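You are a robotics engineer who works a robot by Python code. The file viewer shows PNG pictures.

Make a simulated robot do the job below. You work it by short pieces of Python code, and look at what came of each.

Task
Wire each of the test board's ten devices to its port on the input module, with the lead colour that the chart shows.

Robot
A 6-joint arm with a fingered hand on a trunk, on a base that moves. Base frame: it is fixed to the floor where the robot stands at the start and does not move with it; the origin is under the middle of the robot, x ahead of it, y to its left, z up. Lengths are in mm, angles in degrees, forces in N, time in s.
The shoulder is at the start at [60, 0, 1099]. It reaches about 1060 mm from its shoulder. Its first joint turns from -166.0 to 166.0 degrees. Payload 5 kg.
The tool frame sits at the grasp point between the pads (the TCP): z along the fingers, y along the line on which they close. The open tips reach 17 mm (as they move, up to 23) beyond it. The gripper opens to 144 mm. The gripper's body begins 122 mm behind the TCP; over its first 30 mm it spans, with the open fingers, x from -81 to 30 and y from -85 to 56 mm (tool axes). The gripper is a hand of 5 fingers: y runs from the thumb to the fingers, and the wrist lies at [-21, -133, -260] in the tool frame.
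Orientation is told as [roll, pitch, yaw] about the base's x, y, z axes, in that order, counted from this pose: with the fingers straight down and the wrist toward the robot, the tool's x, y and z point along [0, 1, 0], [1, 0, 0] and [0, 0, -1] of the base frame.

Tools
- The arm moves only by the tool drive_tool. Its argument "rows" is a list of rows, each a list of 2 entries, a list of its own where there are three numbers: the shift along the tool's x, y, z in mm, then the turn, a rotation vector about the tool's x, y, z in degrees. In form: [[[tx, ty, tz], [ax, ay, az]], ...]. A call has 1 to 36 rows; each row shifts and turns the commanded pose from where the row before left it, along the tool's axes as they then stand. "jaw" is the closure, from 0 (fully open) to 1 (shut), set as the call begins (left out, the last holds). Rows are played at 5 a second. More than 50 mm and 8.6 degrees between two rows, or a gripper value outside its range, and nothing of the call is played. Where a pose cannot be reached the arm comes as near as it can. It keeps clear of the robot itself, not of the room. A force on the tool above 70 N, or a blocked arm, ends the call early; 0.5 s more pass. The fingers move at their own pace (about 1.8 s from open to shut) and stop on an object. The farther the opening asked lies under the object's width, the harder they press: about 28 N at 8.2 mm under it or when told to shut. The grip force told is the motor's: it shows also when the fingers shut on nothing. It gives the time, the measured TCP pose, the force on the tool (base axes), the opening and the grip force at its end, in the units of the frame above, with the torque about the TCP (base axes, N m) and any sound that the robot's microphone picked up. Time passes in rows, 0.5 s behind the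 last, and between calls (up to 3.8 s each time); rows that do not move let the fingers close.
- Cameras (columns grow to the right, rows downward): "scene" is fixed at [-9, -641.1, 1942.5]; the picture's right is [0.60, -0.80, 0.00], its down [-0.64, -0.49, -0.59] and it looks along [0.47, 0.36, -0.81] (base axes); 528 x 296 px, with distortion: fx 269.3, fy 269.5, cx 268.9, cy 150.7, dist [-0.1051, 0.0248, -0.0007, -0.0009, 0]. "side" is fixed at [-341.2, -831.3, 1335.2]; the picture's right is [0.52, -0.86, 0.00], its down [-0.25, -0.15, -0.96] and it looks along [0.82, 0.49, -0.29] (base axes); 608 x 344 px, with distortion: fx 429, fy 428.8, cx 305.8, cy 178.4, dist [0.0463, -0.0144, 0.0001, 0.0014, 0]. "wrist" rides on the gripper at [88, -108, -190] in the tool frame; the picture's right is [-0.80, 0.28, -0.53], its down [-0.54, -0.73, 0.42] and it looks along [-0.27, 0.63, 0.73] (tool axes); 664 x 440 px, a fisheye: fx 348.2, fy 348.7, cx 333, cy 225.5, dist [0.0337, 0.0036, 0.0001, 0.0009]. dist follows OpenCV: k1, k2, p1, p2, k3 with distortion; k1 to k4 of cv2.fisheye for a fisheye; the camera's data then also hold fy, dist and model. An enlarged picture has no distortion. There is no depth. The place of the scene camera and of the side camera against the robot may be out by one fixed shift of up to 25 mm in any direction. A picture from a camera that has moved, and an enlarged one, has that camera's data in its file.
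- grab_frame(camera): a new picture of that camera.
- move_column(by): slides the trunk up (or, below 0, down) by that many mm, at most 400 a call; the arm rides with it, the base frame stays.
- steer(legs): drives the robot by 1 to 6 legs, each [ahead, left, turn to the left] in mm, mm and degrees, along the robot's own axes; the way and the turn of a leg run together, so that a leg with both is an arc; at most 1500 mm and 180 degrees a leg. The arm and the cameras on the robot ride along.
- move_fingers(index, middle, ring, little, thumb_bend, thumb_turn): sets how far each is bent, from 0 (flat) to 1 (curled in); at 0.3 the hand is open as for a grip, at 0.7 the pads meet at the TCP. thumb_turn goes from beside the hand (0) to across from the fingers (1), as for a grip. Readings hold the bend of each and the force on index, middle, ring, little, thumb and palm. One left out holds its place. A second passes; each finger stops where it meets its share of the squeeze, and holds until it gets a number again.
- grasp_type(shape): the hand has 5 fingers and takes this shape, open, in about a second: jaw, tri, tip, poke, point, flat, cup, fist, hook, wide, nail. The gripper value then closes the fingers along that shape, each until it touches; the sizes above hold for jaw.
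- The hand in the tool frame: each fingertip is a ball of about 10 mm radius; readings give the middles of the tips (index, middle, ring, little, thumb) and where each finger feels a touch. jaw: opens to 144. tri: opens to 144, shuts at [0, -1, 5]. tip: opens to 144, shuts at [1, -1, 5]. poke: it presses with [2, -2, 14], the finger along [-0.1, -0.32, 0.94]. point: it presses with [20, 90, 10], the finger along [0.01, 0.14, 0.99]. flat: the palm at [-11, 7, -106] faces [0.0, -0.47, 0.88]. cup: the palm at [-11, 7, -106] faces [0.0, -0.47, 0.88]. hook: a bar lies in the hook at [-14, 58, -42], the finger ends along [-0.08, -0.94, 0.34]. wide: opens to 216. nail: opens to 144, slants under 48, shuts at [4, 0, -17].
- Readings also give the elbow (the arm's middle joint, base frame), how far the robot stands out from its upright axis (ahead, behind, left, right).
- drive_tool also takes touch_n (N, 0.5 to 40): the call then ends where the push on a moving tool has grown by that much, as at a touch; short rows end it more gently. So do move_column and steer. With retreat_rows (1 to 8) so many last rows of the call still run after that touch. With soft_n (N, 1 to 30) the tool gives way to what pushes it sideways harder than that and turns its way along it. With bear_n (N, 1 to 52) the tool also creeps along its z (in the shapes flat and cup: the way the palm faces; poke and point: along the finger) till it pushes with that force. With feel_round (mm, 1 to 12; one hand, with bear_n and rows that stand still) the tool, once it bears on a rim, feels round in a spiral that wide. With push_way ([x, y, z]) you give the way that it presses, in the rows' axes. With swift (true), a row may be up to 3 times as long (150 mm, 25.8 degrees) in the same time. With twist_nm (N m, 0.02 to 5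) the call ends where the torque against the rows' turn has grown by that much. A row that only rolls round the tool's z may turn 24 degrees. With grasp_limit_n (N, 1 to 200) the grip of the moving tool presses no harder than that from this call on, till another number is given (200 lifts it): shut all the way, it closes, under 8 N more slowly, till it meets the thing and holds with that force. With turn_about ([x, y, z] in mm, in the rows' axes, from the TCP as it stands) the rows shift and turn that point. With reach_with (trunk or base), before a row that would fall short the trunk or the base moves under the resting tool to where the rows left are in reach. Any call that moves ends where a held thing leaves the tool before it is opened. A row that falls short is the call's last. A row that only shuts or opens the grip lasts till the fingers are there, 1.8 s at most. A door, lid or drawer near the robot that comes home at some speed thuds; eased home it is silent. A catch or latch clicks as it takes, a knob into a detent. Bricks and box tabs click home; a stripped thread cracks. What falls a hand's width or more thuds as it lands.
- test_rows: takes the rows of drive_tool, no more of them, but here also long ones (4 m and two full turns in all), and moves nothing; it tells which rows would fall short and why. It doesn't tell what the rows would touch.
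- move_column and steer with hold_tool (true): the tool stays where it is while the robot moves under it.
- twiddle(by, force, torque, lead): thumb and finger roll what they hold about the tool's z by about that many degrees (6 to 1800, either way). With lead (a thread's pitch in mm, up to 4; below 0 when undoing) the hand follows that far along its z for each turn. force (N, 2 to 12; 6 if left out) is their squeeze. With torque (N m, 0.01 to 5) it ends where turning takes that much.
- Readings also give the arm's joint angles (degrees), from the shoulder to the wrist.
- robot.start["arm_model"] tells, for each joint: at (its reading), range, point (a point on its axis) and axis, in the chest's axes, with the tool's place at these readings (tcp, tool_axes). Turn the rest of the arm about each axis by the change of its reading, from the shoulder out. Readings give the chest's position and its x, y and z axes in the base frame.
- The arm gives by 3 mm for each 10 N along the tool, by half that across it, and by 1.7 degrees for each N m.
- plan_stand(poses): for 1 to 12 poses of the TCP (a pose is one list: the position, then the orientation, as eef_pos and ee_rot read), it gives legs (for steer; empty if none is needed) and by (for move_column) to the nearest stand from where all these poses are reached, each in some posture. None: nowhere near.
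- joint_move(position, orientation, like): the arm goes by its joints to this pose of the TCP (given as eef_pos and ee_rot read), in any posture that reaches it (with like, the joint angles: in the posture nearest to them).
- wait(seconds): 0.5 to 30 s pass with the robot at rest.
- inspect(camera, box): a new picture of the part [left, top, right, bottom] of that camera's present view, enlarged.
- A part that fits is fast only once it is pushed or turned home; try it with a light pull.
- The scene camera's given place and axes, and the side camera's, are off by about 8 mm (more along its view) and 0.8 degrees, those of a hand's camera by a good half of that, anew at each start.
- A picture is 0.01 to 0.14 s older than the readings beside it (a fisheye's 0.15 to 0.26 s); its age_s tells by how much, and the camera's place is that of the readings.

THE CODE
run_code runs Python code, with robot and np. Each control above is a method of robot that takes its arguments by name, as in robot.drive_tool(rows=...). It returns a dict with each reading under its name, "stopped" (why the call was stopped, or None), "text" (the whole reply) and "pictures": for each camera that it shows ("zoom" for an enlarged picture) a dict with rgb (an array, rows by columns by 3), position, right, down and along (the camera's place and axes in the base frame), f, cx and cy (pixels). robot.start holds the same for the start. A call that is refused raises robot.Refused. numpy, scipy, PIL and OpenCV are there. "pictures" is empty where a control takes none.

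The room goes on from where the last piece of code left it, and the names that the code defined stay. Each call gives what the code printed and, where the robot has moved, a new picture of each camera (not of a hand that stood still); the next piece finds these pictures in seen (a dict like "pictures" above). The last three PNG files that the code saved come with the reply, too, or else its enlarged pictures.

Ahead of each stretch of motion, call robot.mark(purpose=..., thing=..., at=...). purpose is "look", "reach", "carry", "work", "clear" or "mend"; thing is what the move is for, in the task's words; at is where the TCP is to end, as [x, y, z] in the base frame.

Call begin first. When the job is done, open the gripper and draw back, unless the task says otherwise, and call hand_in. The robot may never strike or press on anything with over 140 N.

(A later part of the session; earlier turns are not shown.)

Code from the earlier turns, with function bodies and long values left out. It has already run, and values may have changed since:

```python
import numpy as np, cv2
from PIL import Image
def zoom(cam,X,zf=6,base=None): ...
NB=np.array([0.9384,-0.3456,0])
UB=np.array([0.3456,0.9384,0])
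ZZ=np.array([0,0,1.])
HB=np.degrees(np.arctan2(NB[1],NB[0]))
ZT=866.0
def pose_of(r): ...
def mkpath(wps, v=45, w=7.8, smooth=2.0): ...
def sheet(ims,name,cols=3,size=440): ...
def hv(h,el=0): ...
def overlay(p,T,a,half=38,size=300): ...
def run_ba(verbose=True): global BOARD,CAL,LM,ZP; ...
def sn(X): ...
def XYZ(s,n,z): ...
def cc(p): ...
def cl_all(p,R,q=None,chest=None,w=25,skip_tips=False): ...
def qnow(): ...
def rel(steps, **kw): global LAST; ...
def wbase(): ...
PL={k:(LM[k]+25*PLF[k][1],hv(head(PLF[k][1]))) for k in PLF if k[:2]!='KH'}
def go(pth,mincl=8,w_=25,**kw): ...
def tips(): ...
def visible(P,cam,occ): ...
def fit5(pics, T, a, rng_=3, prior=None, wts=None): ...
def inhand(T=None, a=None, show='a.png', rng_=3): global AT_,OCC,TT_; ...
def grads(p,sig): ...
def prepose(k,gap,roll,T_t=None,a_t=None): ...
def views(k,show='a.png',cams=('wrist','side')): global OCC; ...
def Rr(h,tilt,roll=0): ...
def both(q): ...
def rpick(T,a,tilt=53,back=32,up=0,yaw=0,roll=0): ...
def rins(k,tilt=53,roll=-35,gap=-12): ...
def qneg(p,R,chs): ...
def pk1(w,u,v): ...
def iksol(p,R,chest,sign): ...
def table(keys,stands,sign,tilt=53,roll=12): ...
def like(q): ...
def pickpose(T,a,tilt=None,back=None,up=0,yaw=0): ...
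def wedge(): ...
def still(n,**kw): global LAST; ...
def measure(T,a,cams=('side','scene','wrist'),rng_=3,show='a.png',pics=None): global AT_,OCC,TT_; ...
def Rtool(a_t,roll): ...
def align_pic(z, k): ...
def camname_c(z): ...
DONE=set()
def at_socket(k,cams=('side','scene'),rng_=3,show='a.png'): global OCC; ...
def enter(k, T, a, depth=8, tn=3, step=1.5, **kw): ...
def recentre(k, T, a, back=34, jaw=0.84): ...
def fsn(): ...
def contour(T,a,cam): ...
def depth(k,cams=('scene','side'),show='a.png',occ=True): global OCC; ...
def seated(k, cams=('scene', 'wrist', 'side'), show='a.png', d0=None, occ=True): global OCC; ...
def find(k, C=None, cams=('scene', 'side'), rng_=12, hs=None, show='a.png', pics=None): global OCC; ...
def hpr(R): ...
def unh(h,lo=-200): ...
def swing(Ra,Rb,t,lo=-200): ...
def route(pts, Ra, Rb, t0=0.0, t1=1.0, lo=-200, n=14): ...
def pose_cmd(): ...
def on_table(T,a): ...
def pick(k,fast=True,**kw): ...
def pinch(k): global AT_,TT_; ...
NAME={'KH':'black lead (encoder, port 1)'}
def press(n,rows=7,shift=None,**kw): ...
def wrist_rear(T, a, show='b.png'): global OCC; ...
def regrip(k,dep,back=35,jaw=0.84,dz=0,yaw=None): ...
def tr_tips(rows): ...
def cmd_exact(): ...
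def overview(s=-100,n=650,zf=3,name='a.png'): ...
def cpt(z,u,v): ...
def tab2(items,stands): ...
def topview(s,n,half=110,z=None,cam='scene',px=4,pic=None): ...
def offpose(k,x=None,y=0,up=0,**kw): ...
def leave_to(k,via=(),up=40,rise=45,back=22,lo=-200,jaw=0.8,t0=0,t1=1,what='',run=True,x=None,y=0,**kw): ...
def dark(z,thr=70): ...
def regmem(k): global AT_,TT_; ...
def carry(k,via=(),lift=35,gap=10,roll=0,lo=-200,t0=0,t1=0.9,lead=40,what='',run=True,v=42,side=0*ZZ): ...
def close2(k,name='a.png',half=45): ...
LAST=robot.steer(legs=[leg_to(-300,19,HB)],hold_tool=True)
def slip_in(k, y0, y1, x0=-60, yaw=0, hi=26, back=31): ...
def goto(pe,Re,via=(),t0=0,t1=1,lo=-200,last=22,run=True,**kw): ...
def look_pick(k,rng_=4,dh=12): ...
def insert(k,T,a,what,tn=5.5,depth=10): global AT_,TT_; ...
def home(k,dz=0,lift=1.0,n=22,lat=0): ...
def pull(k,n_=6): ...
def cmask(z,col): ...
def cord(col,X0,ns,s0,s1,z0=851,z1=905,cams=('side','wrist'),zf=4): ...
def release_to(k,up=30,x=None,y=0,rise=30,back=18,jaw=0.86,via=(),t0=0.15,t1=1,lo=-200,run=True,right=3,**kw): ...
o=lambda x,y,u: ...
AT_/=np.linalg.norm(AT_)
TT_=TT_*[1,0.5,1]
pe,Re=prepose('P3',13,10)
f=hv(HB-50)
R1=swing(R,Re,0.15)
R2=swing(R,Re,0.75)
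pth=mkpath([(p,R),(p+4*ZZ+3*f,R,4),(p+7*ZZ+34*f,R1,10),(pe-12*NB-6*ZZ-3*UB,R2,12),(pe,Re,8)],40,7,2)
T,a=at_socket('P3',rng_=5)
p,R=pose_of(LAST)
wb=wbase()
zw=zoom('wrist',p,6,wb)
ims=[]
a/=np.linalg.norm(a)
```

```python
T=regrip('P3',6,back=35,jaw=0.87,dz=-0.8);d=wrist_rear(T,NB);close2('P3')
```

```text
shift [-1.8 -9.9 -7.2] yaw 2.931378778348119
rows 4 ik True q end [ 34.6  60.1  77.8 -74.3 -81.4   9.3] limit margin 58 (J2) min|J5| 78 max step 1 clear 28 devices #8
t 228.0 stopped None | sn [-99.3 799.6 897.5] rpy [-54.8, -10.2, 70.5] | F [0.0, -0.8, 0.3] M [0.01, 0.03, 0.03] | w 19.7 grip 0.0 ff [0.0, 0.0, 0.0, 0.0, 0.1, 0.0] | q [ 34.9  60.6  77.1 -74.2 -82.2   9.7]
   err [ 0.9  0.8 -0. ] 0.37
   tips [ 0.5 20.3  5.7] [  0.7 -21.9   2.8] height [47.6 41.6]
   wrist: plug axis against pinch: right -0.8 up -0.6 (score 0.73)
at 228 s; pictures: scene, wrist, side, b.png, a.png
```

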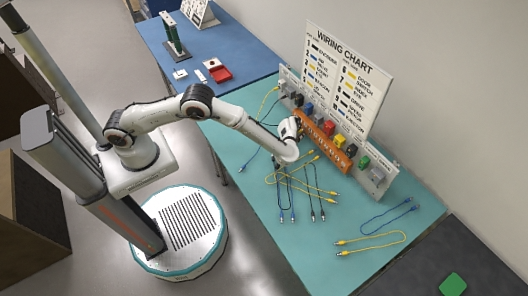

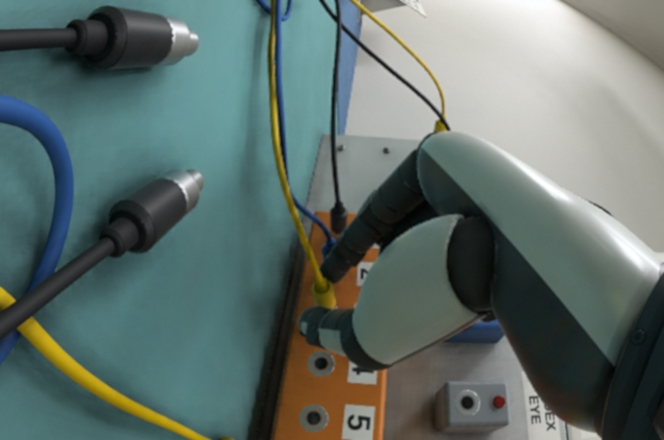

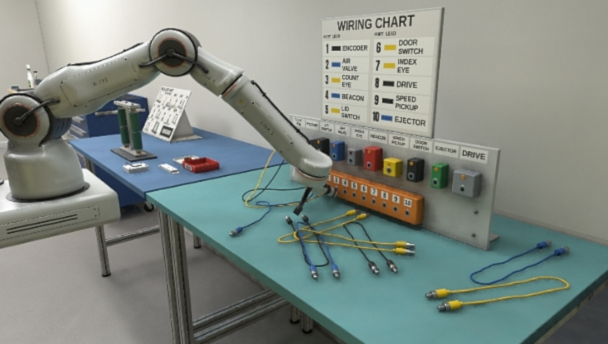

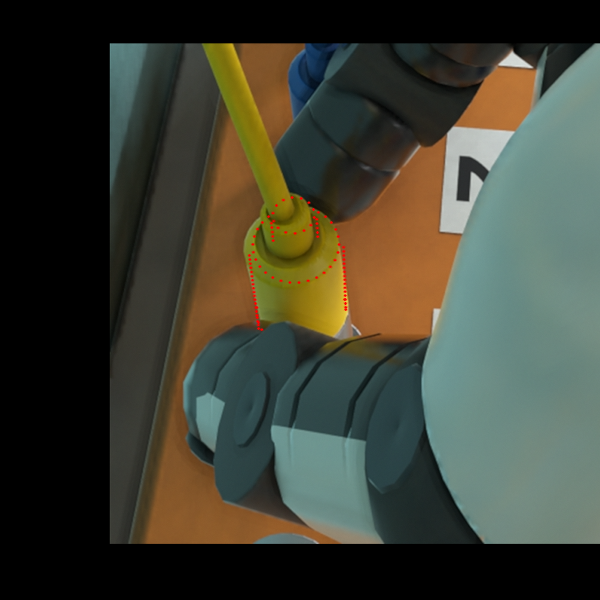

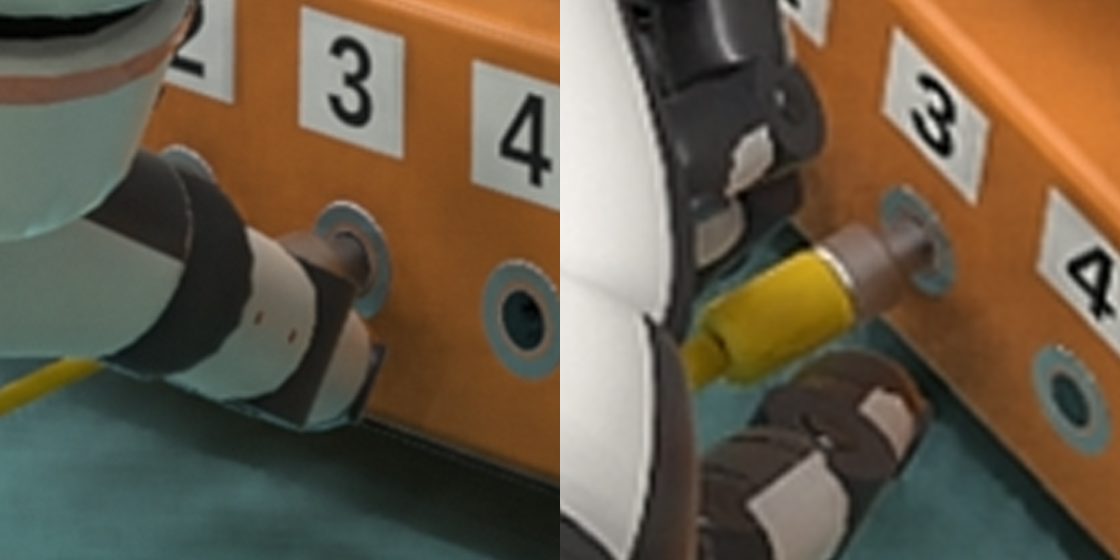

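```python
def home(k,dz=0,lift=1.0,n=25,lat=0,rows=8):
    if abs(dz)>0.8: rel([dz*ZZ])
    still(2,jaw=1.0,grasp_limit_n=28);wedge();F=fsn();print('   F',F)
    ok=press(n,rows=rows,shift=lift*ZZ-lat*UB)
    if ok: pull(k)
    close2(k);return ok
home('P3',lift=1.6,lat=0.6)
```

```text
t 229.6 stopped None | sn [-99.4 800.  897.5] rpy [-54.8, -10.2, 70.5] | F [0.0, -0.3, -0.7] M [0.0, -0.01, -0.02] | w 10.9 grip 28.4 ff [26.2, 0.1, 0.1, 0.0, 26.6, 0.1] | q [ 34.8  60.6  77.1 -74.2 -82.1   9.7]
   touch [[1.2, 7.3, 5.2], None, None, None, [0.7, -7.8, 2.6]]
   touch-tip [ 0.4 -6.8  0.6] [0.7 7.1 0.4] tips apart 29.1
   F [ 0.3  0.1 -0.7]
t 231.4 stopped None | sn [-99.2 809.1 897.8] rpy [-54.4, -10.1, 70.9] | F [-21.8, 8.0, 1.0] M [0.01, 0.09, 0.05] | w 11.7 grip 28.2 ff [30.9, 0.1, 0.0, 0.0, 30.5, 0.0] | q [ 34.3  62.1  73.8 -75.  -82.1  12.1]
    heard snap
   touch [[2.4, 7.6, 5.0], None, None, None, [0.8, -7.2, 3.0]]
   touch-tip [ 1.6 -6.5  0.4] [-0.4  6.9  0. ] tips apart 28.2
   F [ -0.2 -23.2   1. ] advance [0.2 9.1 0.3] heard snap
t 232.7 stopped None | sn [-99.2 808.5 897.6] rpy [-54.9, -10.2, 70.6] | F [6.7, -2.0, -0.7] M [0.07, 0.02, 0.01] | w 11.0 grip 27.9 ff [25.8, 0.0, 0.1, 0.0, 25.4, 0.0] | q [ 34.5  61.3  75.5 -74.2 -82.   10.5]
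   touch [[0.8, 7.4, 4.8], None, None, None, [-0.2, -6.7, 3.4]]
   pull [-0.4  7.  -0.7] moved [ 0.  -0.6 -0.2] HOLDS
at 233 s; pictures: scene, wrist, side, a.png
```

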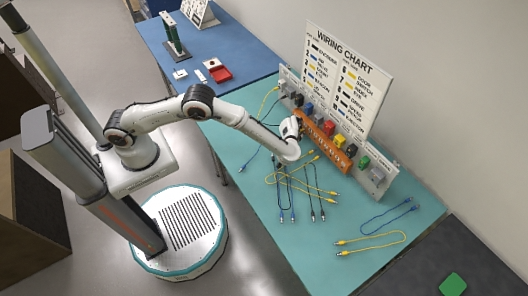

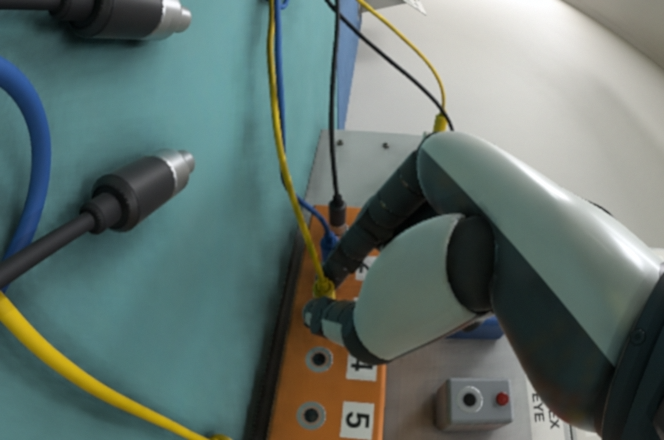

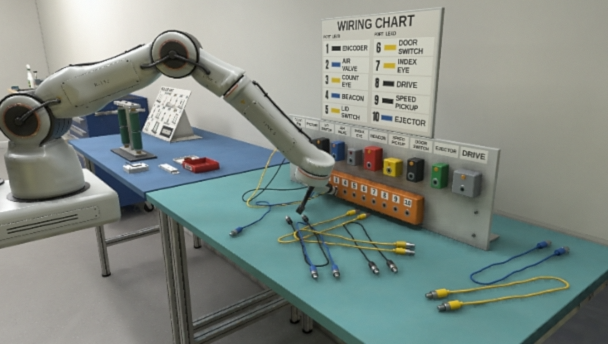

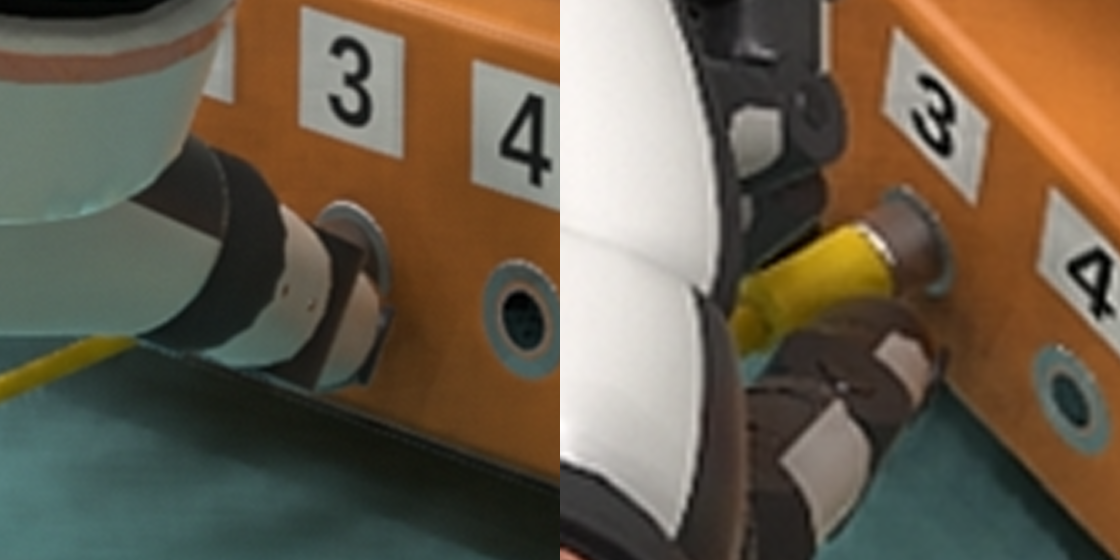

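```python
del PL['YLb']
im,tp=topview(170,620,250,px=2.6);Image.fromarray(im).save('a.png')
z=zoom('side',XYZ(60,560,ZT),6);Image.fromarray(cv2.resize(z['rgb'],None,fx=2,fy=2,interpolation=cv2.INTER_CUBIC)).save('b.png');print(DONE)
```

```text
{'D2', 'P2', 'P3', 'P1', 'D1'}
at 233 s; pictures: a.png, b.png
```

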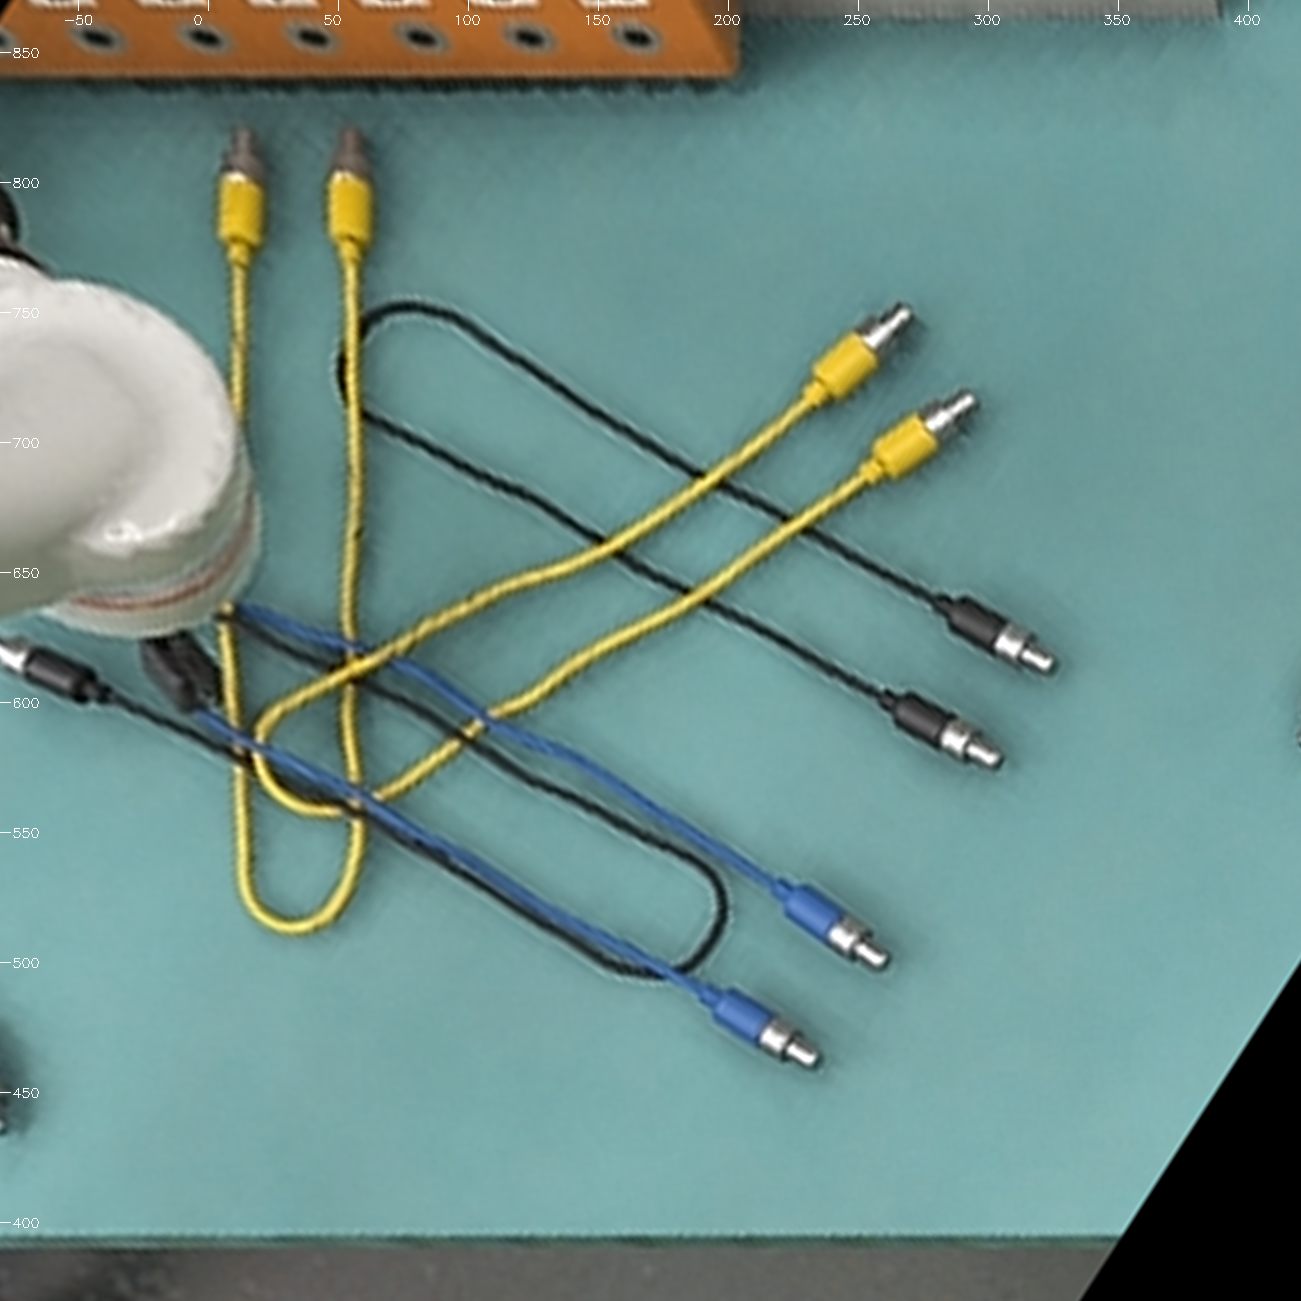

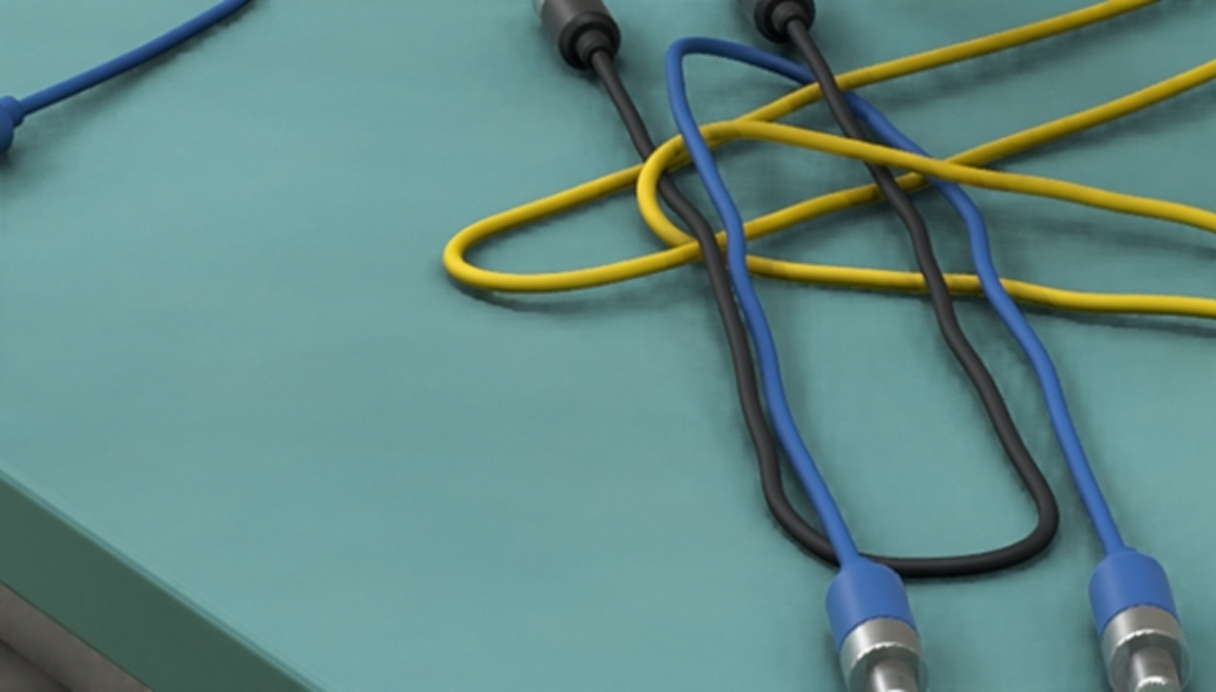

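```python
NAME.update({'BM':'blue lead (beacon, port 4)','YM':'yellow lead (lid switch, port 5)'})
i1=find('BMa',rng_=5,hs=np.arange(-132,-108,4),show=None);i2=find('BMb',rng_=5,hs=np.arange(-138,-112,4),show=None)
i3=find('BLb',C=XYZ(-92,450,ZP),rng_=15,hs=np.arange(-180,-140,5),show=None)
sheet(i1+i2+i3,'a.png',6,250)
tab2([('BMa',pickpose(*PL['BMa'])),('P4',rins('P4',55,10)),('YMa',pickpose(*PL['YMa'])),('P5',rins('P5',55,10)),('YMb',pickpose(*PL['YMb'])),('D3',rins('D3',55,0)),('BLb',pickpose(*PL['BLb'])),('D4',rins('D4',55,0))],[(-300,21,1177),(-240,60,1177)])
pth=release_to('BMa',up=30,via=[XYZ(-40,730,960),XYZ(150,520,950)],jaw=0.85,run=False,t0=0.05)
for (p,R) in pth[::2]: print(sn(p).round(),np.round(hpr(R)),'cam',sn(p+R@[88,-108,-190]).round())
```

```text
BMa tip [236.1 460.9 857.5] heading -121.6 score 0.48
  BMb tip [262.3 498.6 857.5] heading -125.4 score 0.50
  BLb tip [-79.1 433.9 857.4] heading -157.7 score 0.51
(-300, 21, 1177) BMa [34 46 112|70 -58 -69] c24 P4 [37 64 69|-76 -84 14] c31 YMa [41 67 66|-82 -80 8] c24 P5 [39 68 60|-77 -88 19] c31 YMb [44 72 54|-84 -85 15] c24 D3 [25 39 93|-79 -65 4] c32 BLb [0 50 102|150 -91 -63] c24 D4 [31 44 85|-82 -72 10] c32
(-240, 60, 1177) BMa [30 41 124|72 -64 -61] c24 P4 [34 55 87|-72 -80 3] c31 YMa [40 58 85|-78 -75 -3] c24 P5 [37 58 81|-74 -83 7] c31 YMb [43 61 77|-82 -79 1] c24 D3 [21 32 106|-73 -61 -3] c32 BLb [-6 47 109|155 -92 -58] c24 D4 [28 36 100|-78 -67 1] c32
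rows 23 ik True q end [ 34.1  41.5 114.6  71.8 -56.5 -72.9] limit margin 16 (J3) min|J5| 50 max step 12 clear 34 devices #8
[-99. 805. 898.] [ 0. 55. 10.] cam [ 15. 600. 915.]
[-98. 803. 903.] [ 0. 55. 10.] cam [ 16. 598. 921.]
[-95. 790. 922.] [ 0. 55. 10.] cam [ 18. 584. 939.]
[-63. 753. 947.] [-8. 55. 10.] cam [ 20. 534. 966.]
[-27. 715. 959.] [-23.  55.   9.] cam [ -5. 482. 980.]
[  8. 676. 957.] [-38.  55.   7.] cam [-31. 445. 980.]
[ 45. 636. 956.] [-54.  55.   6.] cam [-55. 424. 981.]
[ 81. 596. 954.] [-69.  55.   5.] cam [-72. 419. 981.]
[117. 556. 952.] [-84.  55.   4.] cam [-77. 426. 981.]
[152. 520. 945.] [-99.  55.   3.] cam [-69. 444. 976.]
[189. 492. 918.] [-114.   55.    2.] cam [-44. 478. 951.]
[205. 480. 895.] [-122.   55.    2.] cam [-27. 495. 929.]
at 233 s; pictures: a.png
```

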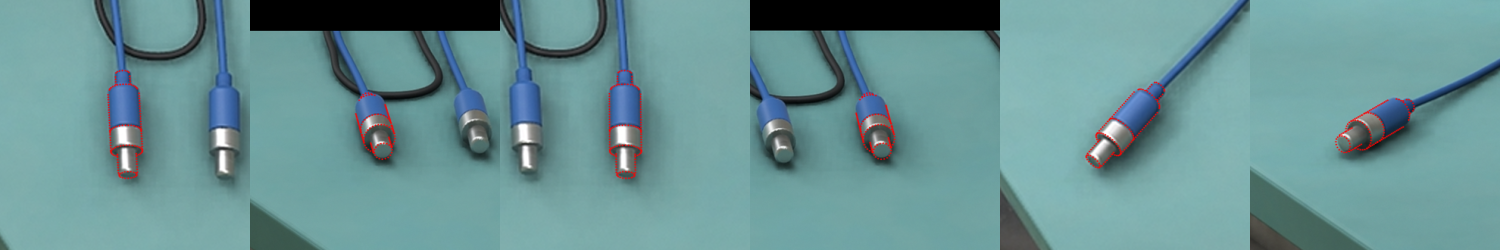

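```python
def down(k,back=32,y=0,yaw=0,end=2.3,**kw):
    p,R=pose_cmd();o=lambda u:offpose(k,-back,y,u,yaw=yaw,**kw)
    go(mkpath([(p,R),o(16)+(7,),o(6)+(6,),o(end)+(3,)],45,8,1),touch_n=5);tips()
release_to('BMa',up=26,via=[XYZ(-40,730,960),XYZ(150,520,950)],jaw=0.85,t0=0.05)
find('BMa',rng_=3,hs=np.arange(-130,-112,4),show=None)
down('BMa');look_pick('BMa')
```

```text
rows 23 ik True q end [ 34.1  42.1 114.4  71.6 -56.8 -72.4] limit margin 16 (J3) min|J5| 51 max step 12 clear 34 devices #8
t 237.8 stopped None | sn [204.7 480.4 889.6] rpy [-55.0, -1.3, -51.2] | F [0.7, -0.7, 0.3] M [0.02, -0.02, -0.01] | w 20.2 grip 0.0 ff [0.0, 0.0, 0.1, 0.0, 0.0, 0.0] | q [ 34.   41.9 114.2  71.8 -56.4 -73. ]
   err [-0.8  0.2  1.2] 0.25
  BMa tip [236.2 461.  857.5] heading -121.7 score 0.47
rows 6 ik True q end [ 34.   45.6 112.9  70.9 -58.2 -70. ] limit margin 33 (J3) min|J5| 56 max step 1 clear 27 table #25
t 239.4 stopped None | sn [206.5 480.  865.4] rpy [-54.9, -1.8, -51.7] | F [-0.5, 0.1, 0.7] M [0.0, -0.02, 0.01] | w 20.1 grip 0.2 ff [0.1, 0.0, 0.1, 0.0, 0.9, 0.0] | q [ 34.   45.8 112.7  71.  -58.5 -69.6]
   err [ 0.9 -0.3  0.7] 0.39
   touch [None, None, None, None, [3.8, -25.9, 18.1]]
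   tips [ 1.5 20.5  6.6] [  0.  -22.5   4.8] height [11.2 12.1]
  BMa tip [236.2 460.9 857.5] heading -121.7 score 0.47
   pinch centre: 31.1 behind the tip, -0.3 right of the axis, yaw -0.2
at 239 s; pictures: scene, wrist, side, a.png
```

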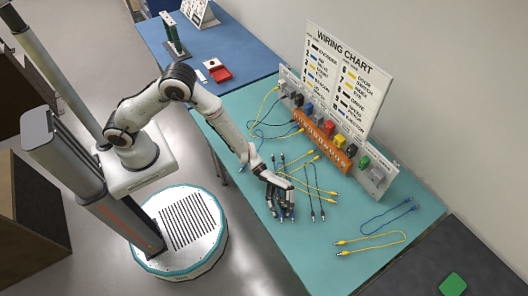

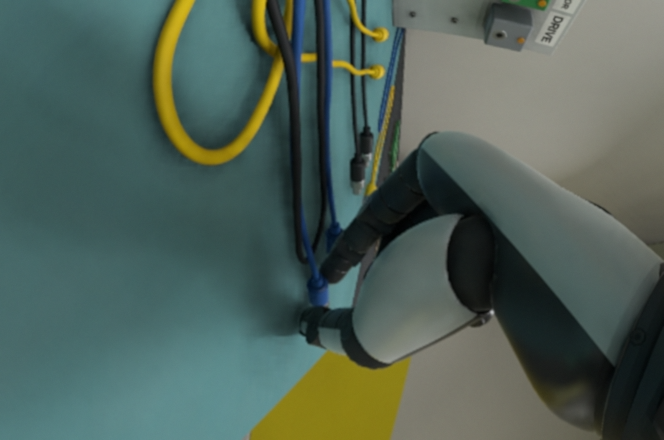

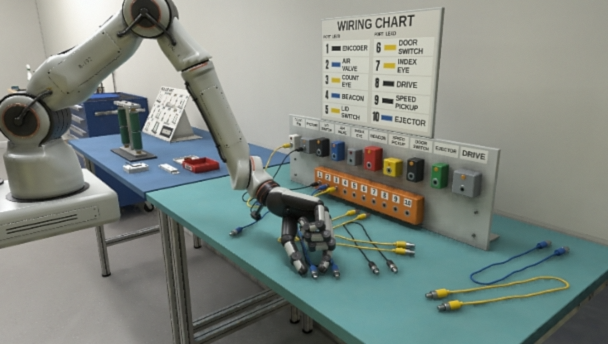

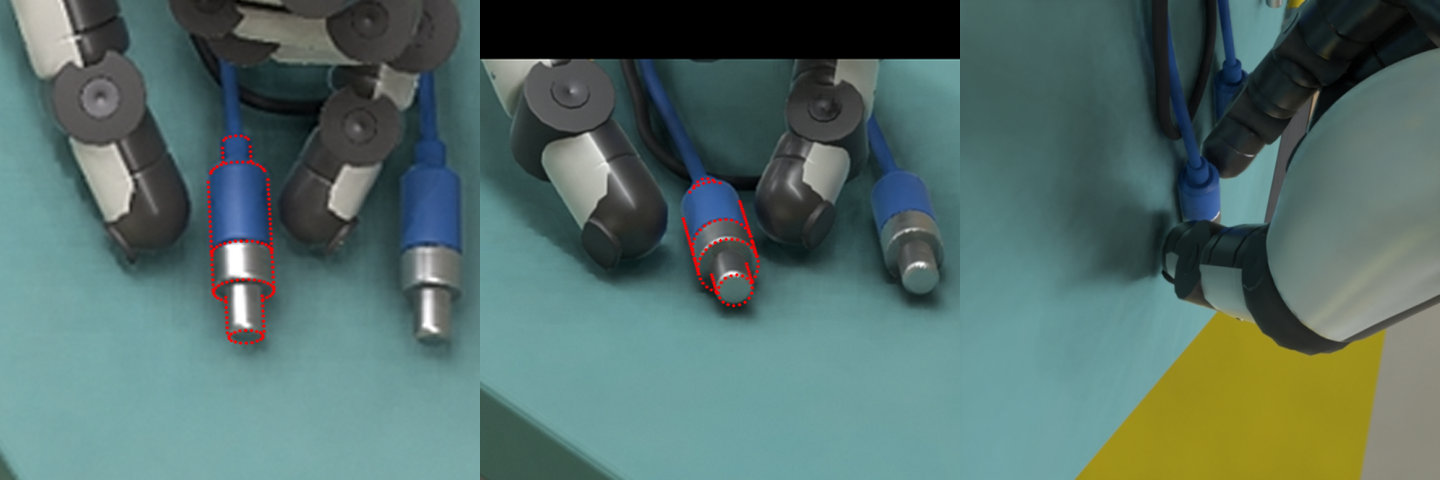

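```python
ok=pinch('BMa');print(ok)
if ok:
    carry('P4',via=[XYZ(160,590,930),XYZ(55,700,935)],roll=10,lift=40,t1=0.92,what=NAME['BM']+' plug to port 4')
    T,a=at_socket('P4',rng_=4)
```

```text
t 241.6 stopped None | sn [207.7 480.4 862.8] rpy [-55.1, -2.1, -51.6] | F [-0.2, -0.9, 7.3] M [-0.05, -0.01, -0.03] | w 7.9 grip 4.9 ff [8.9, 0.0, 0.0, 0.1, 6.2, 0.1] | q [ 34.   46.2 112.5  70.8 -58.9 -69.1]
   touch [[3.0, 10.3, 9.6], None, None, None, [1.1, -7.4, 6.6]]
   tips [ 1.3 15.   6.7] [ -1.  -14.9   3.4] height [ 8.6 11.3]
   touch-tip [ 1.7 -4.7  2.9] [2.1 7.5 3.2] tips apart 30.2
True
rows 24 ik True q end [ 38.4  61.8  74.2 -75.8 -85.   12. ] limit margin 25 (J3) min|J5| 49 max step 13 clear 20 table #25
t 246.9 stopped None | sn [-59.5 788.2 900.7] rpy [-54.7, -10.2, 70.0] | F [0.3, 0.6, -0.5] M [0.02, -0.02, -0.01] | w 5.8 grip 14.3 ff [13.6, 0.0, 0.0, 0.0, 13.8, 0.0] | q [ 38.3  61.8  73.8 -76.  -85.1  12.8]
   err [-0.4  1.2  0.6] 0.44
   touch [[2.0, 8.4, 7.0], None, None, None, [2.8, -5.6, 6.1]]
   touch-tip [ 1.4 -5.5  0.9] [3.  8.6 1.7] tips apart 28.2
   sockets side [('P4', [0.1, -0.1], 0.91), ('P5', [0.1, 0.0], 0.89), ('P6', [0.1, -0.1], 0.94)]
   sockets scene [('P4', [-0.4, 0.3], 0.82), ('P5', [-0.6, -0.5], 0.83), ('P6', [-0.5, 0.1], 0.82), ('D5', [0.2, 0.1], 0.59), ('D6', [-0.4, -0.6], 0.84)]
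   in hand: tip [-12.5   0.8  34. ] tilt 57.2 yaw 0.6 pinch 31.0 behind tip, axis off pinch [4.1 0.6 2.7] [0.55, 0.65] [14, 60]
   tip minus socket (s,n,z) [-1.8 -8.3 -3.3] axis: right -0.8 up -2.4 deg
at 247 s; pictures: scene, wrist, side, a.png
```

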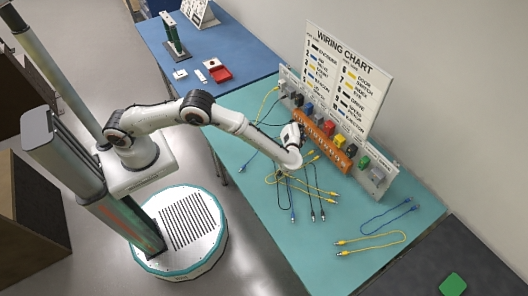

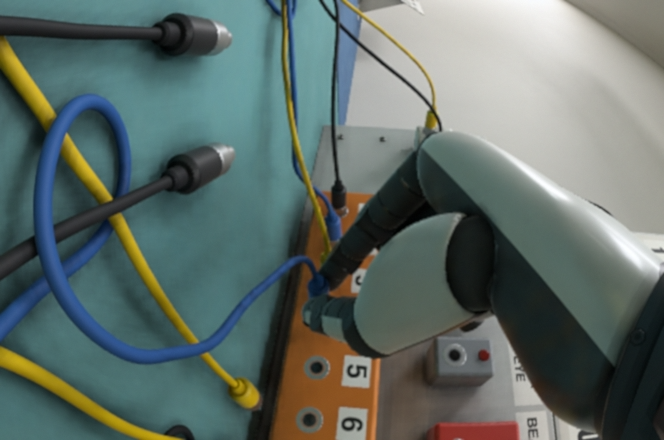

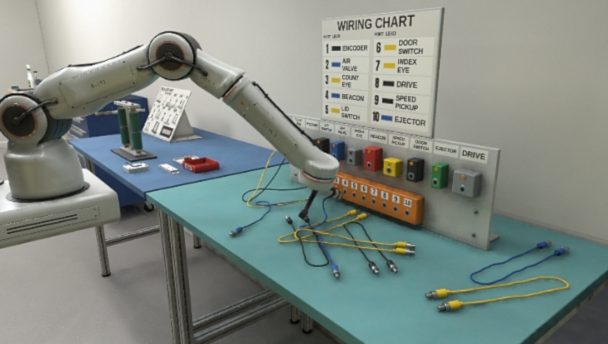

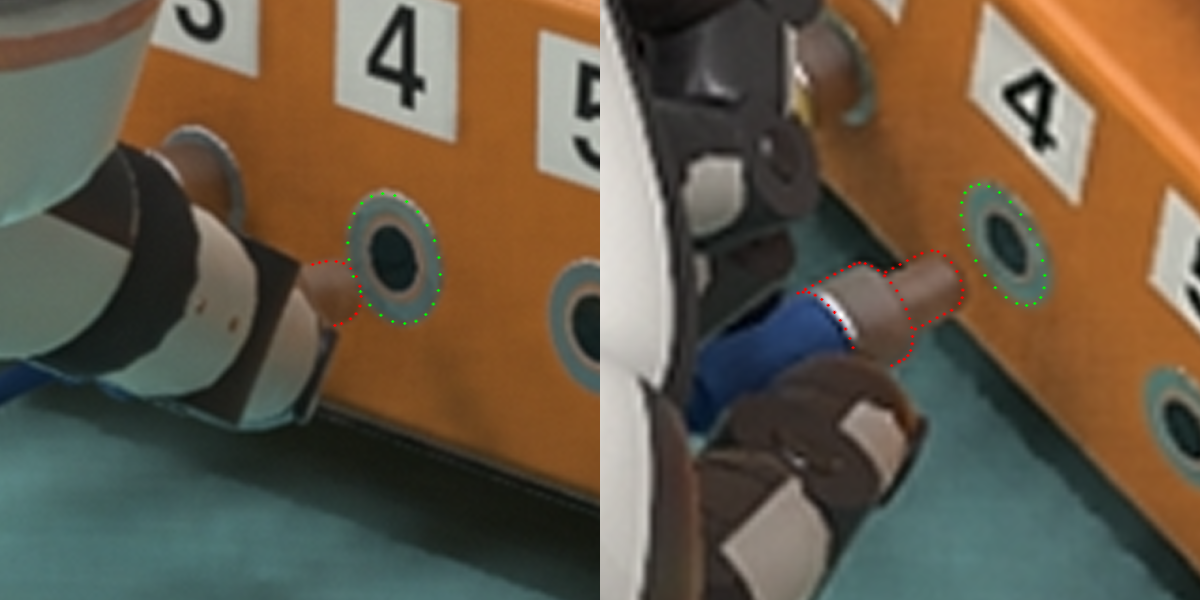

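```python
a=a+0.02*ZZ;a/=np.linalg.norm(a)
insert('P4',T,a,NAME['BM']+' plug into port 4',tn=6)
```

```text
rows 10 ik True q end [ 37.5  63.1  71.5 -74.6 -84.2  12.6] limit margin 55 (J2) min|J5| 84 max step 1 clear 34 devices #8
t 249.1 stopped None | sn [-59.2 802.9 903.6] rpy [-55.8, -10.3, 69.3] | F [-4.3, 0.9, -0.2] M [0.04, 0.04, 0.02] | w 5.9 grip 13.8 ff [13.6, 0.0, 0.0, 0.0, 14.0, 0.0] | q [ 37.7  63.   71.9 -74.5 -84.4  12.5]
   err [-1.  -3.   0.3] 0.18
   touch [[1.5, 8.1, 6.0], None, None, None, [2.0, -5.9, 6.1]]
   tip by the readings [-1.   6.5  0.2]
   touch-tip [ 0.9 -5.8 -0.1] [2.2 8.3 1.7] tips apart 28.2
   F [ 0.6 -4.4 -0.2]
at 249 s; pictures: scene, wrist, side, a.png
```

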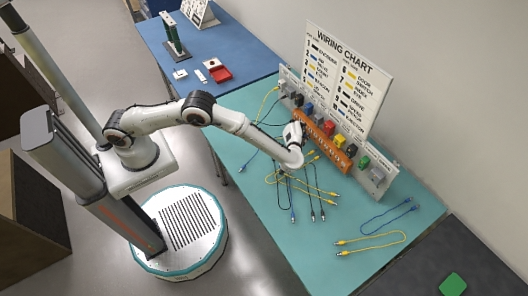

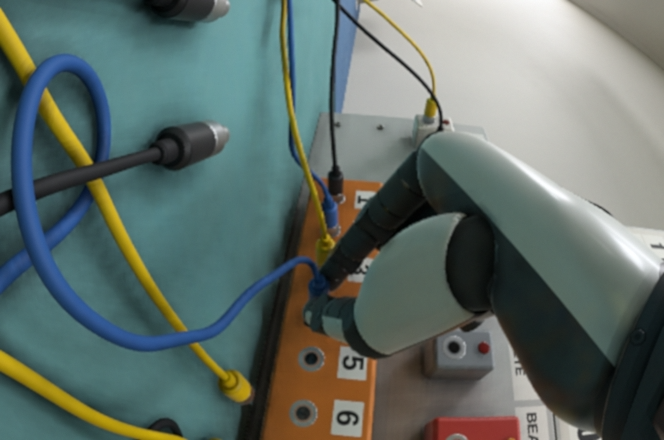

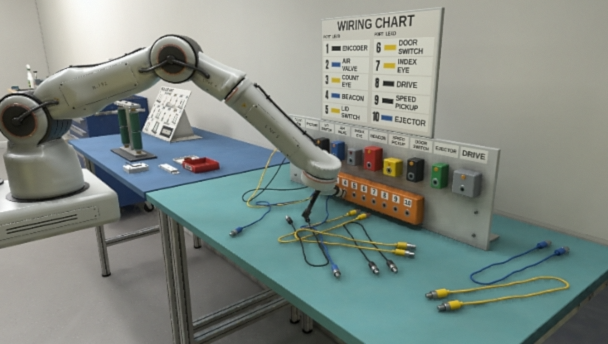

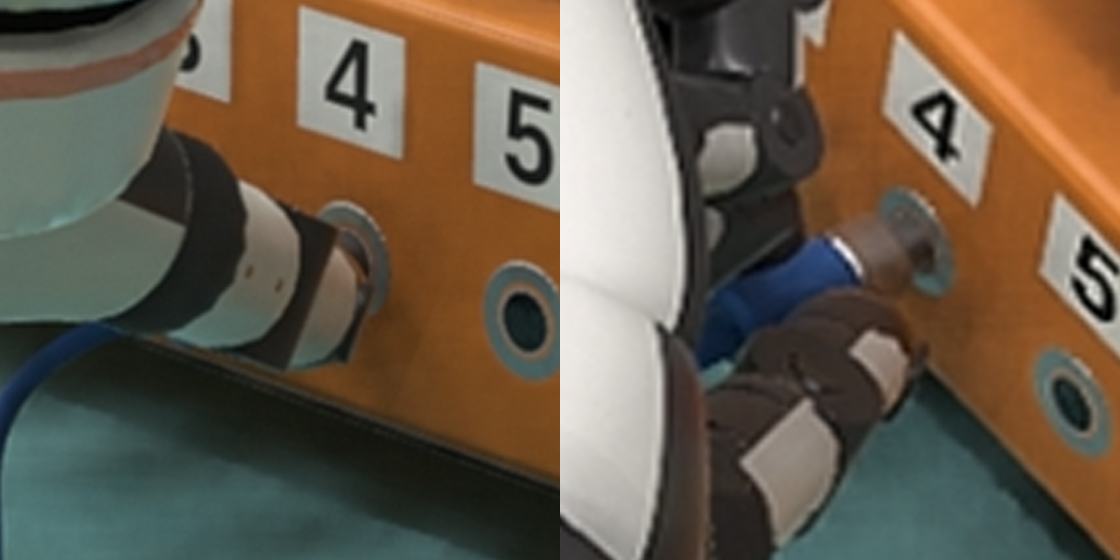

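```python
T=regrip('P4',6,back=35,jaw=0.87,dz=-0.8);d=wrist_rear(T,NB);close2('P4')
```

```text
shift [-0.7 -6.3 -6.2] yaw 0.9313787783481189
rows 4 ik True q end [ 37.8  63.4  71.8 -74.9 -85.1  12.3] limit margin 55 (J2) min|J5| 84 max step 1 clear 34 devices #8
t 250.8 stopped None | sn [-59.  797.2 897.3] rpy [-55.9, -10.4, 70.2] | F [0.1, 0.1, -0.1] M [0.01, -0.01, 0.0] | w 17.6 grip 0.0 ff [0.1, 0.0, 0.1, 0.0, 0.1, 0.1] | q [ 37.9  63.6  71.6 -74.7 -85.4  12.2]
   err [ 1.2 -1.5 -0.2] 0.15
   tips [ 0.4 19.3  6.5] [  0.7 -20.6   5.2] height [47.  40.3]
   wrist: plug axis against pinch: right 0.1 up -0.7 (score 0.65)
at 251 s; pictures: scene, wrist, side, b.png, a.png
```

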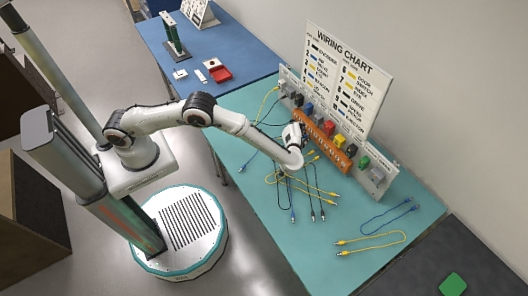

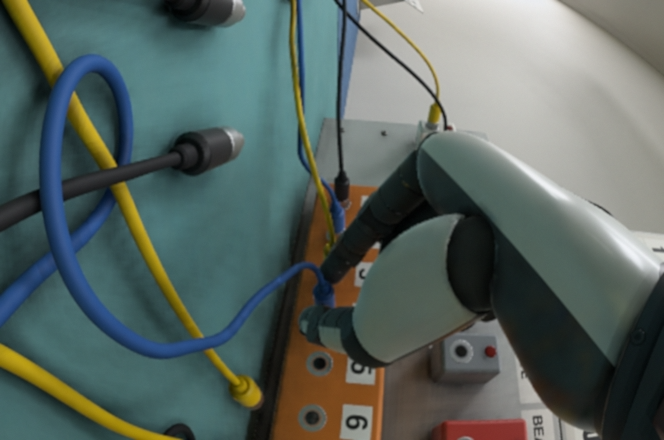

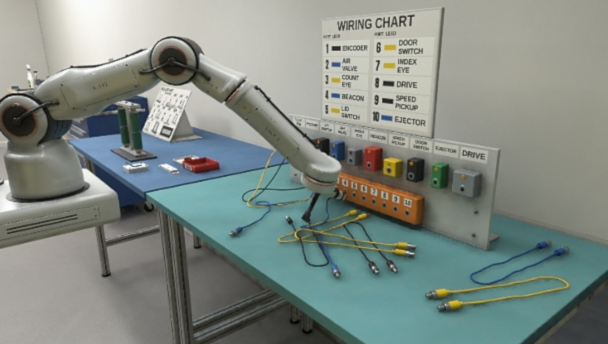

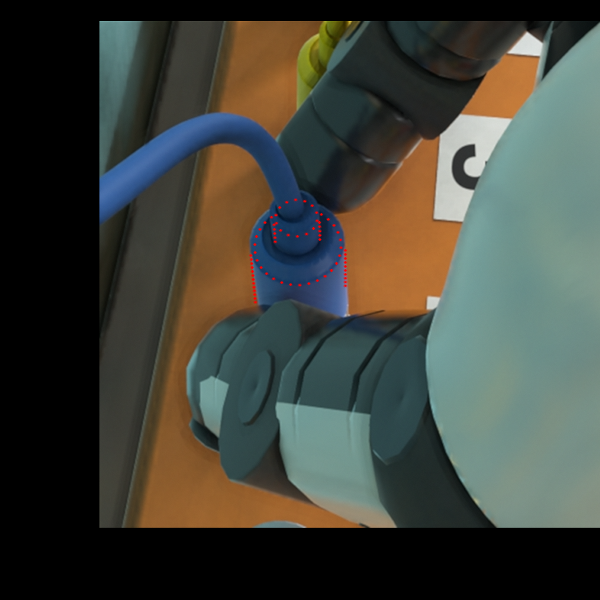

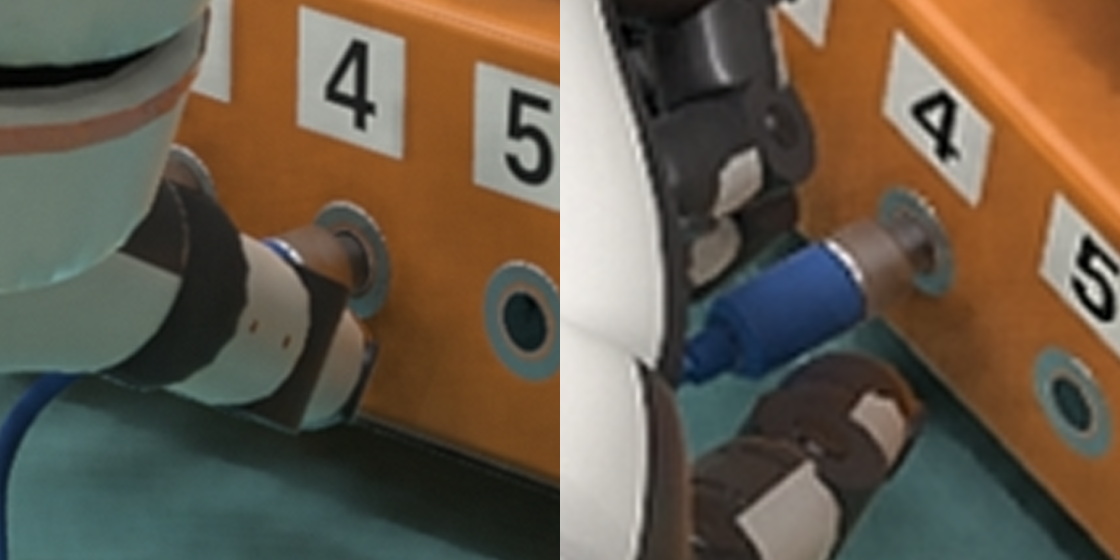

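```python
home('P4',lift=1.2,lat=0.3)
```

```text
t 252.2 stopped None | sn [-59.3 799.7 896.9] rpy [-55.9, -10.4, 70.2] | F [0.6, -2.3, 0.6] M [0.01, 0.0, -0.03] | w 7.3 grip 27.6 ff [25.6, 0.0, 0.1, 0.0, 27.5, 0.0] | q [ 38.   63.7  71.5 -74.7 -85.4  12.3]
   touch [[1.6, 8.9, 4.5], None, None, None, [0.2, -6.1, 3.7]]
   touch-tip [-2.8 -6.6 -1.4] [-0.2  8.3 -0.5] tips apart 30.2
   F [2.  1.3 0.6]
t 253.9 stopped None | sn [-59.2 806.2 897.9] rpy [-55.5, -10.3, 70.7] | F [-22.1, 7.8, 2.1] M [0.0, 0.08, 0.07] | w 8.0 grip 28.0 ff [32.4, 0.0, 0.0, 0.0, 31.5, 0.0] | q [ 37.4  65.2  68.3 -75.5 -85.6  14.7]
    heard snap
   touch [[-0.3, 8.0, 5.1], None, None, None, [-0.3, -6.8, 3.3]]
   touch-tip [-1.5 -5.6 -0.1] [-1.6  8.  -0.5] tips apart 28.4
   F [  0.1 -23.4   2.1] advance [0.1 6.5 1. ] heard snap
t 255.6 stopped None | sn [-59.4 804.2 896.8] rpy [-56.0, -10.5, 70.3] | F [5.2, -1.4, -1.6] M [0.04, 0.0, 0.0] | w 7.6 grip 27.6 ff [25.0, 0.0, 0.0, 0.0, 25.3, 0.1] | q [ 37.6  64.2  70.3 -74.8 -85.4  13. ]
   touch [[-0.5, 8.3, 5.3], None, None, None, [-0.9, -7.1, 4.1]]
   pull [-0.4  5.4 -1.6] moved [-0.1 -2.  -1.1] HOLDS
at 256 s; pictures: scene, wrist, side, a.png
```

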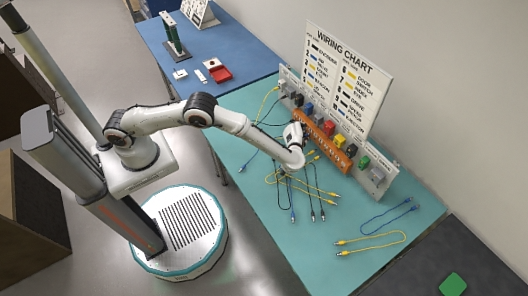

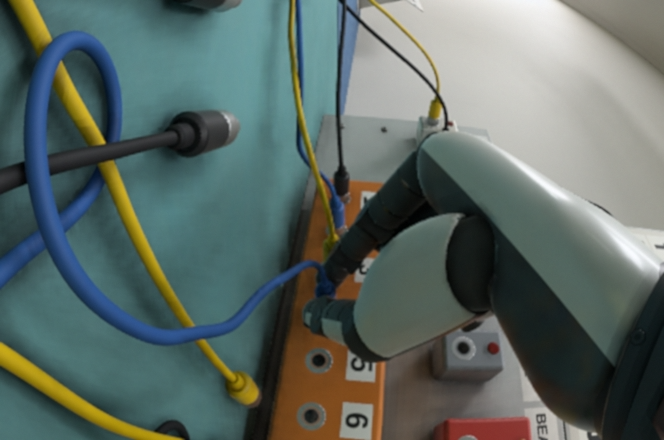

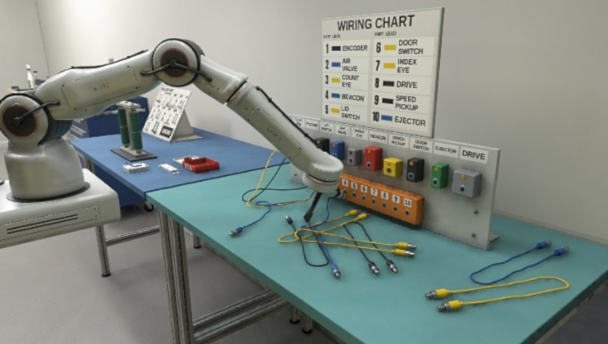

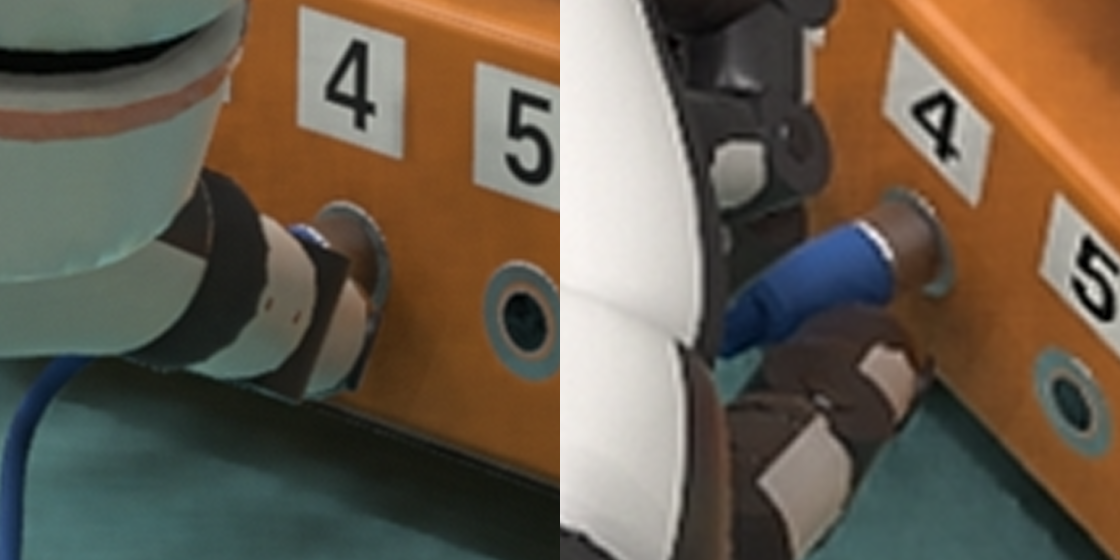

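```python
del PL['BMa']
i1=find('YMa',rng_=6,hs=np.arange(-16,16,4),show=None,cams=('scene','side','wrist'));i2=find('YMb',rng_=6,hs=np.arange(-16,16,4),show=None)
z=zoom('side',XYZ(0,720,870),5)
sheet(i1+i2+[z['rgb']],'a.png',3,450)
pth=release_to('YMa',up=26,jaw=0.85,run=False,t0=0.0)
for (p,R) in pth: print(sn(p).round(),np.round(hpr(R)),'cam',sn(p+R@[88,-108,-190]).round())
print(cl_all(*pickpose(*PL['YMa']),w=14))
```

```text
YMa tip [ 16.9 819.6 857.5] heading 2.5 score 0.65
  YMb tip [ 56.7 819.9 857.5] heading 2.4 score 0.75
rows 9 ik True q end [ 42.5  66.9  61.9 -84.9 -86.2  13.8] limit margin 51 (J2) min|J5| 85 max step 5 clear 38 devices #8
[-59. 802. 898.] [ 0. 56. 10.] cam [ 53. 595. 911.]
[-59. 801. 899.] [ 0. 56. 10.] cam [ 54. 595. 912.]
[-58. 800. 902.] [ 0. 56. 10.] cam [ 54. 593. 915.]
[-57. 795. 910.] [ 0. 56. 10.] cam [ 55. 589. 923.]
[-56. 789. 919.] [ 0. 56. 10.] cam [ 57. 583. 932.]
[-41. 785. 920.] [ 1. 56.  9.] cam [ 73. 579. 938.]
[-13. 783. 912.] [ 1. 55.  5.] cam [103. 580. 937.]
[ 11. 783. 899.] [ 2. 55.  2.] cam [128. 582. 931.]
[ 18. 783. 891.] [ 2. 55.  2.] cam [136. 582. 925.]
[ 18. 783. 888.] [ 2. 55.  2.] cam [136. 582. 922.]
{'table': (-0.8889307272370388, 0), 'board': (68.20281384310272, 10), 'chart': (168.17286927252403, 18), 'wall': (328.2028138431027, 10), 'postL': (323.2798236914342, 6), 'postR': (281.48535904685724, 24), 'module': (33.81453691015085, 10), 'devices': (63.62947761105961, 8)}
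at 256 s; pictures: a.png
```

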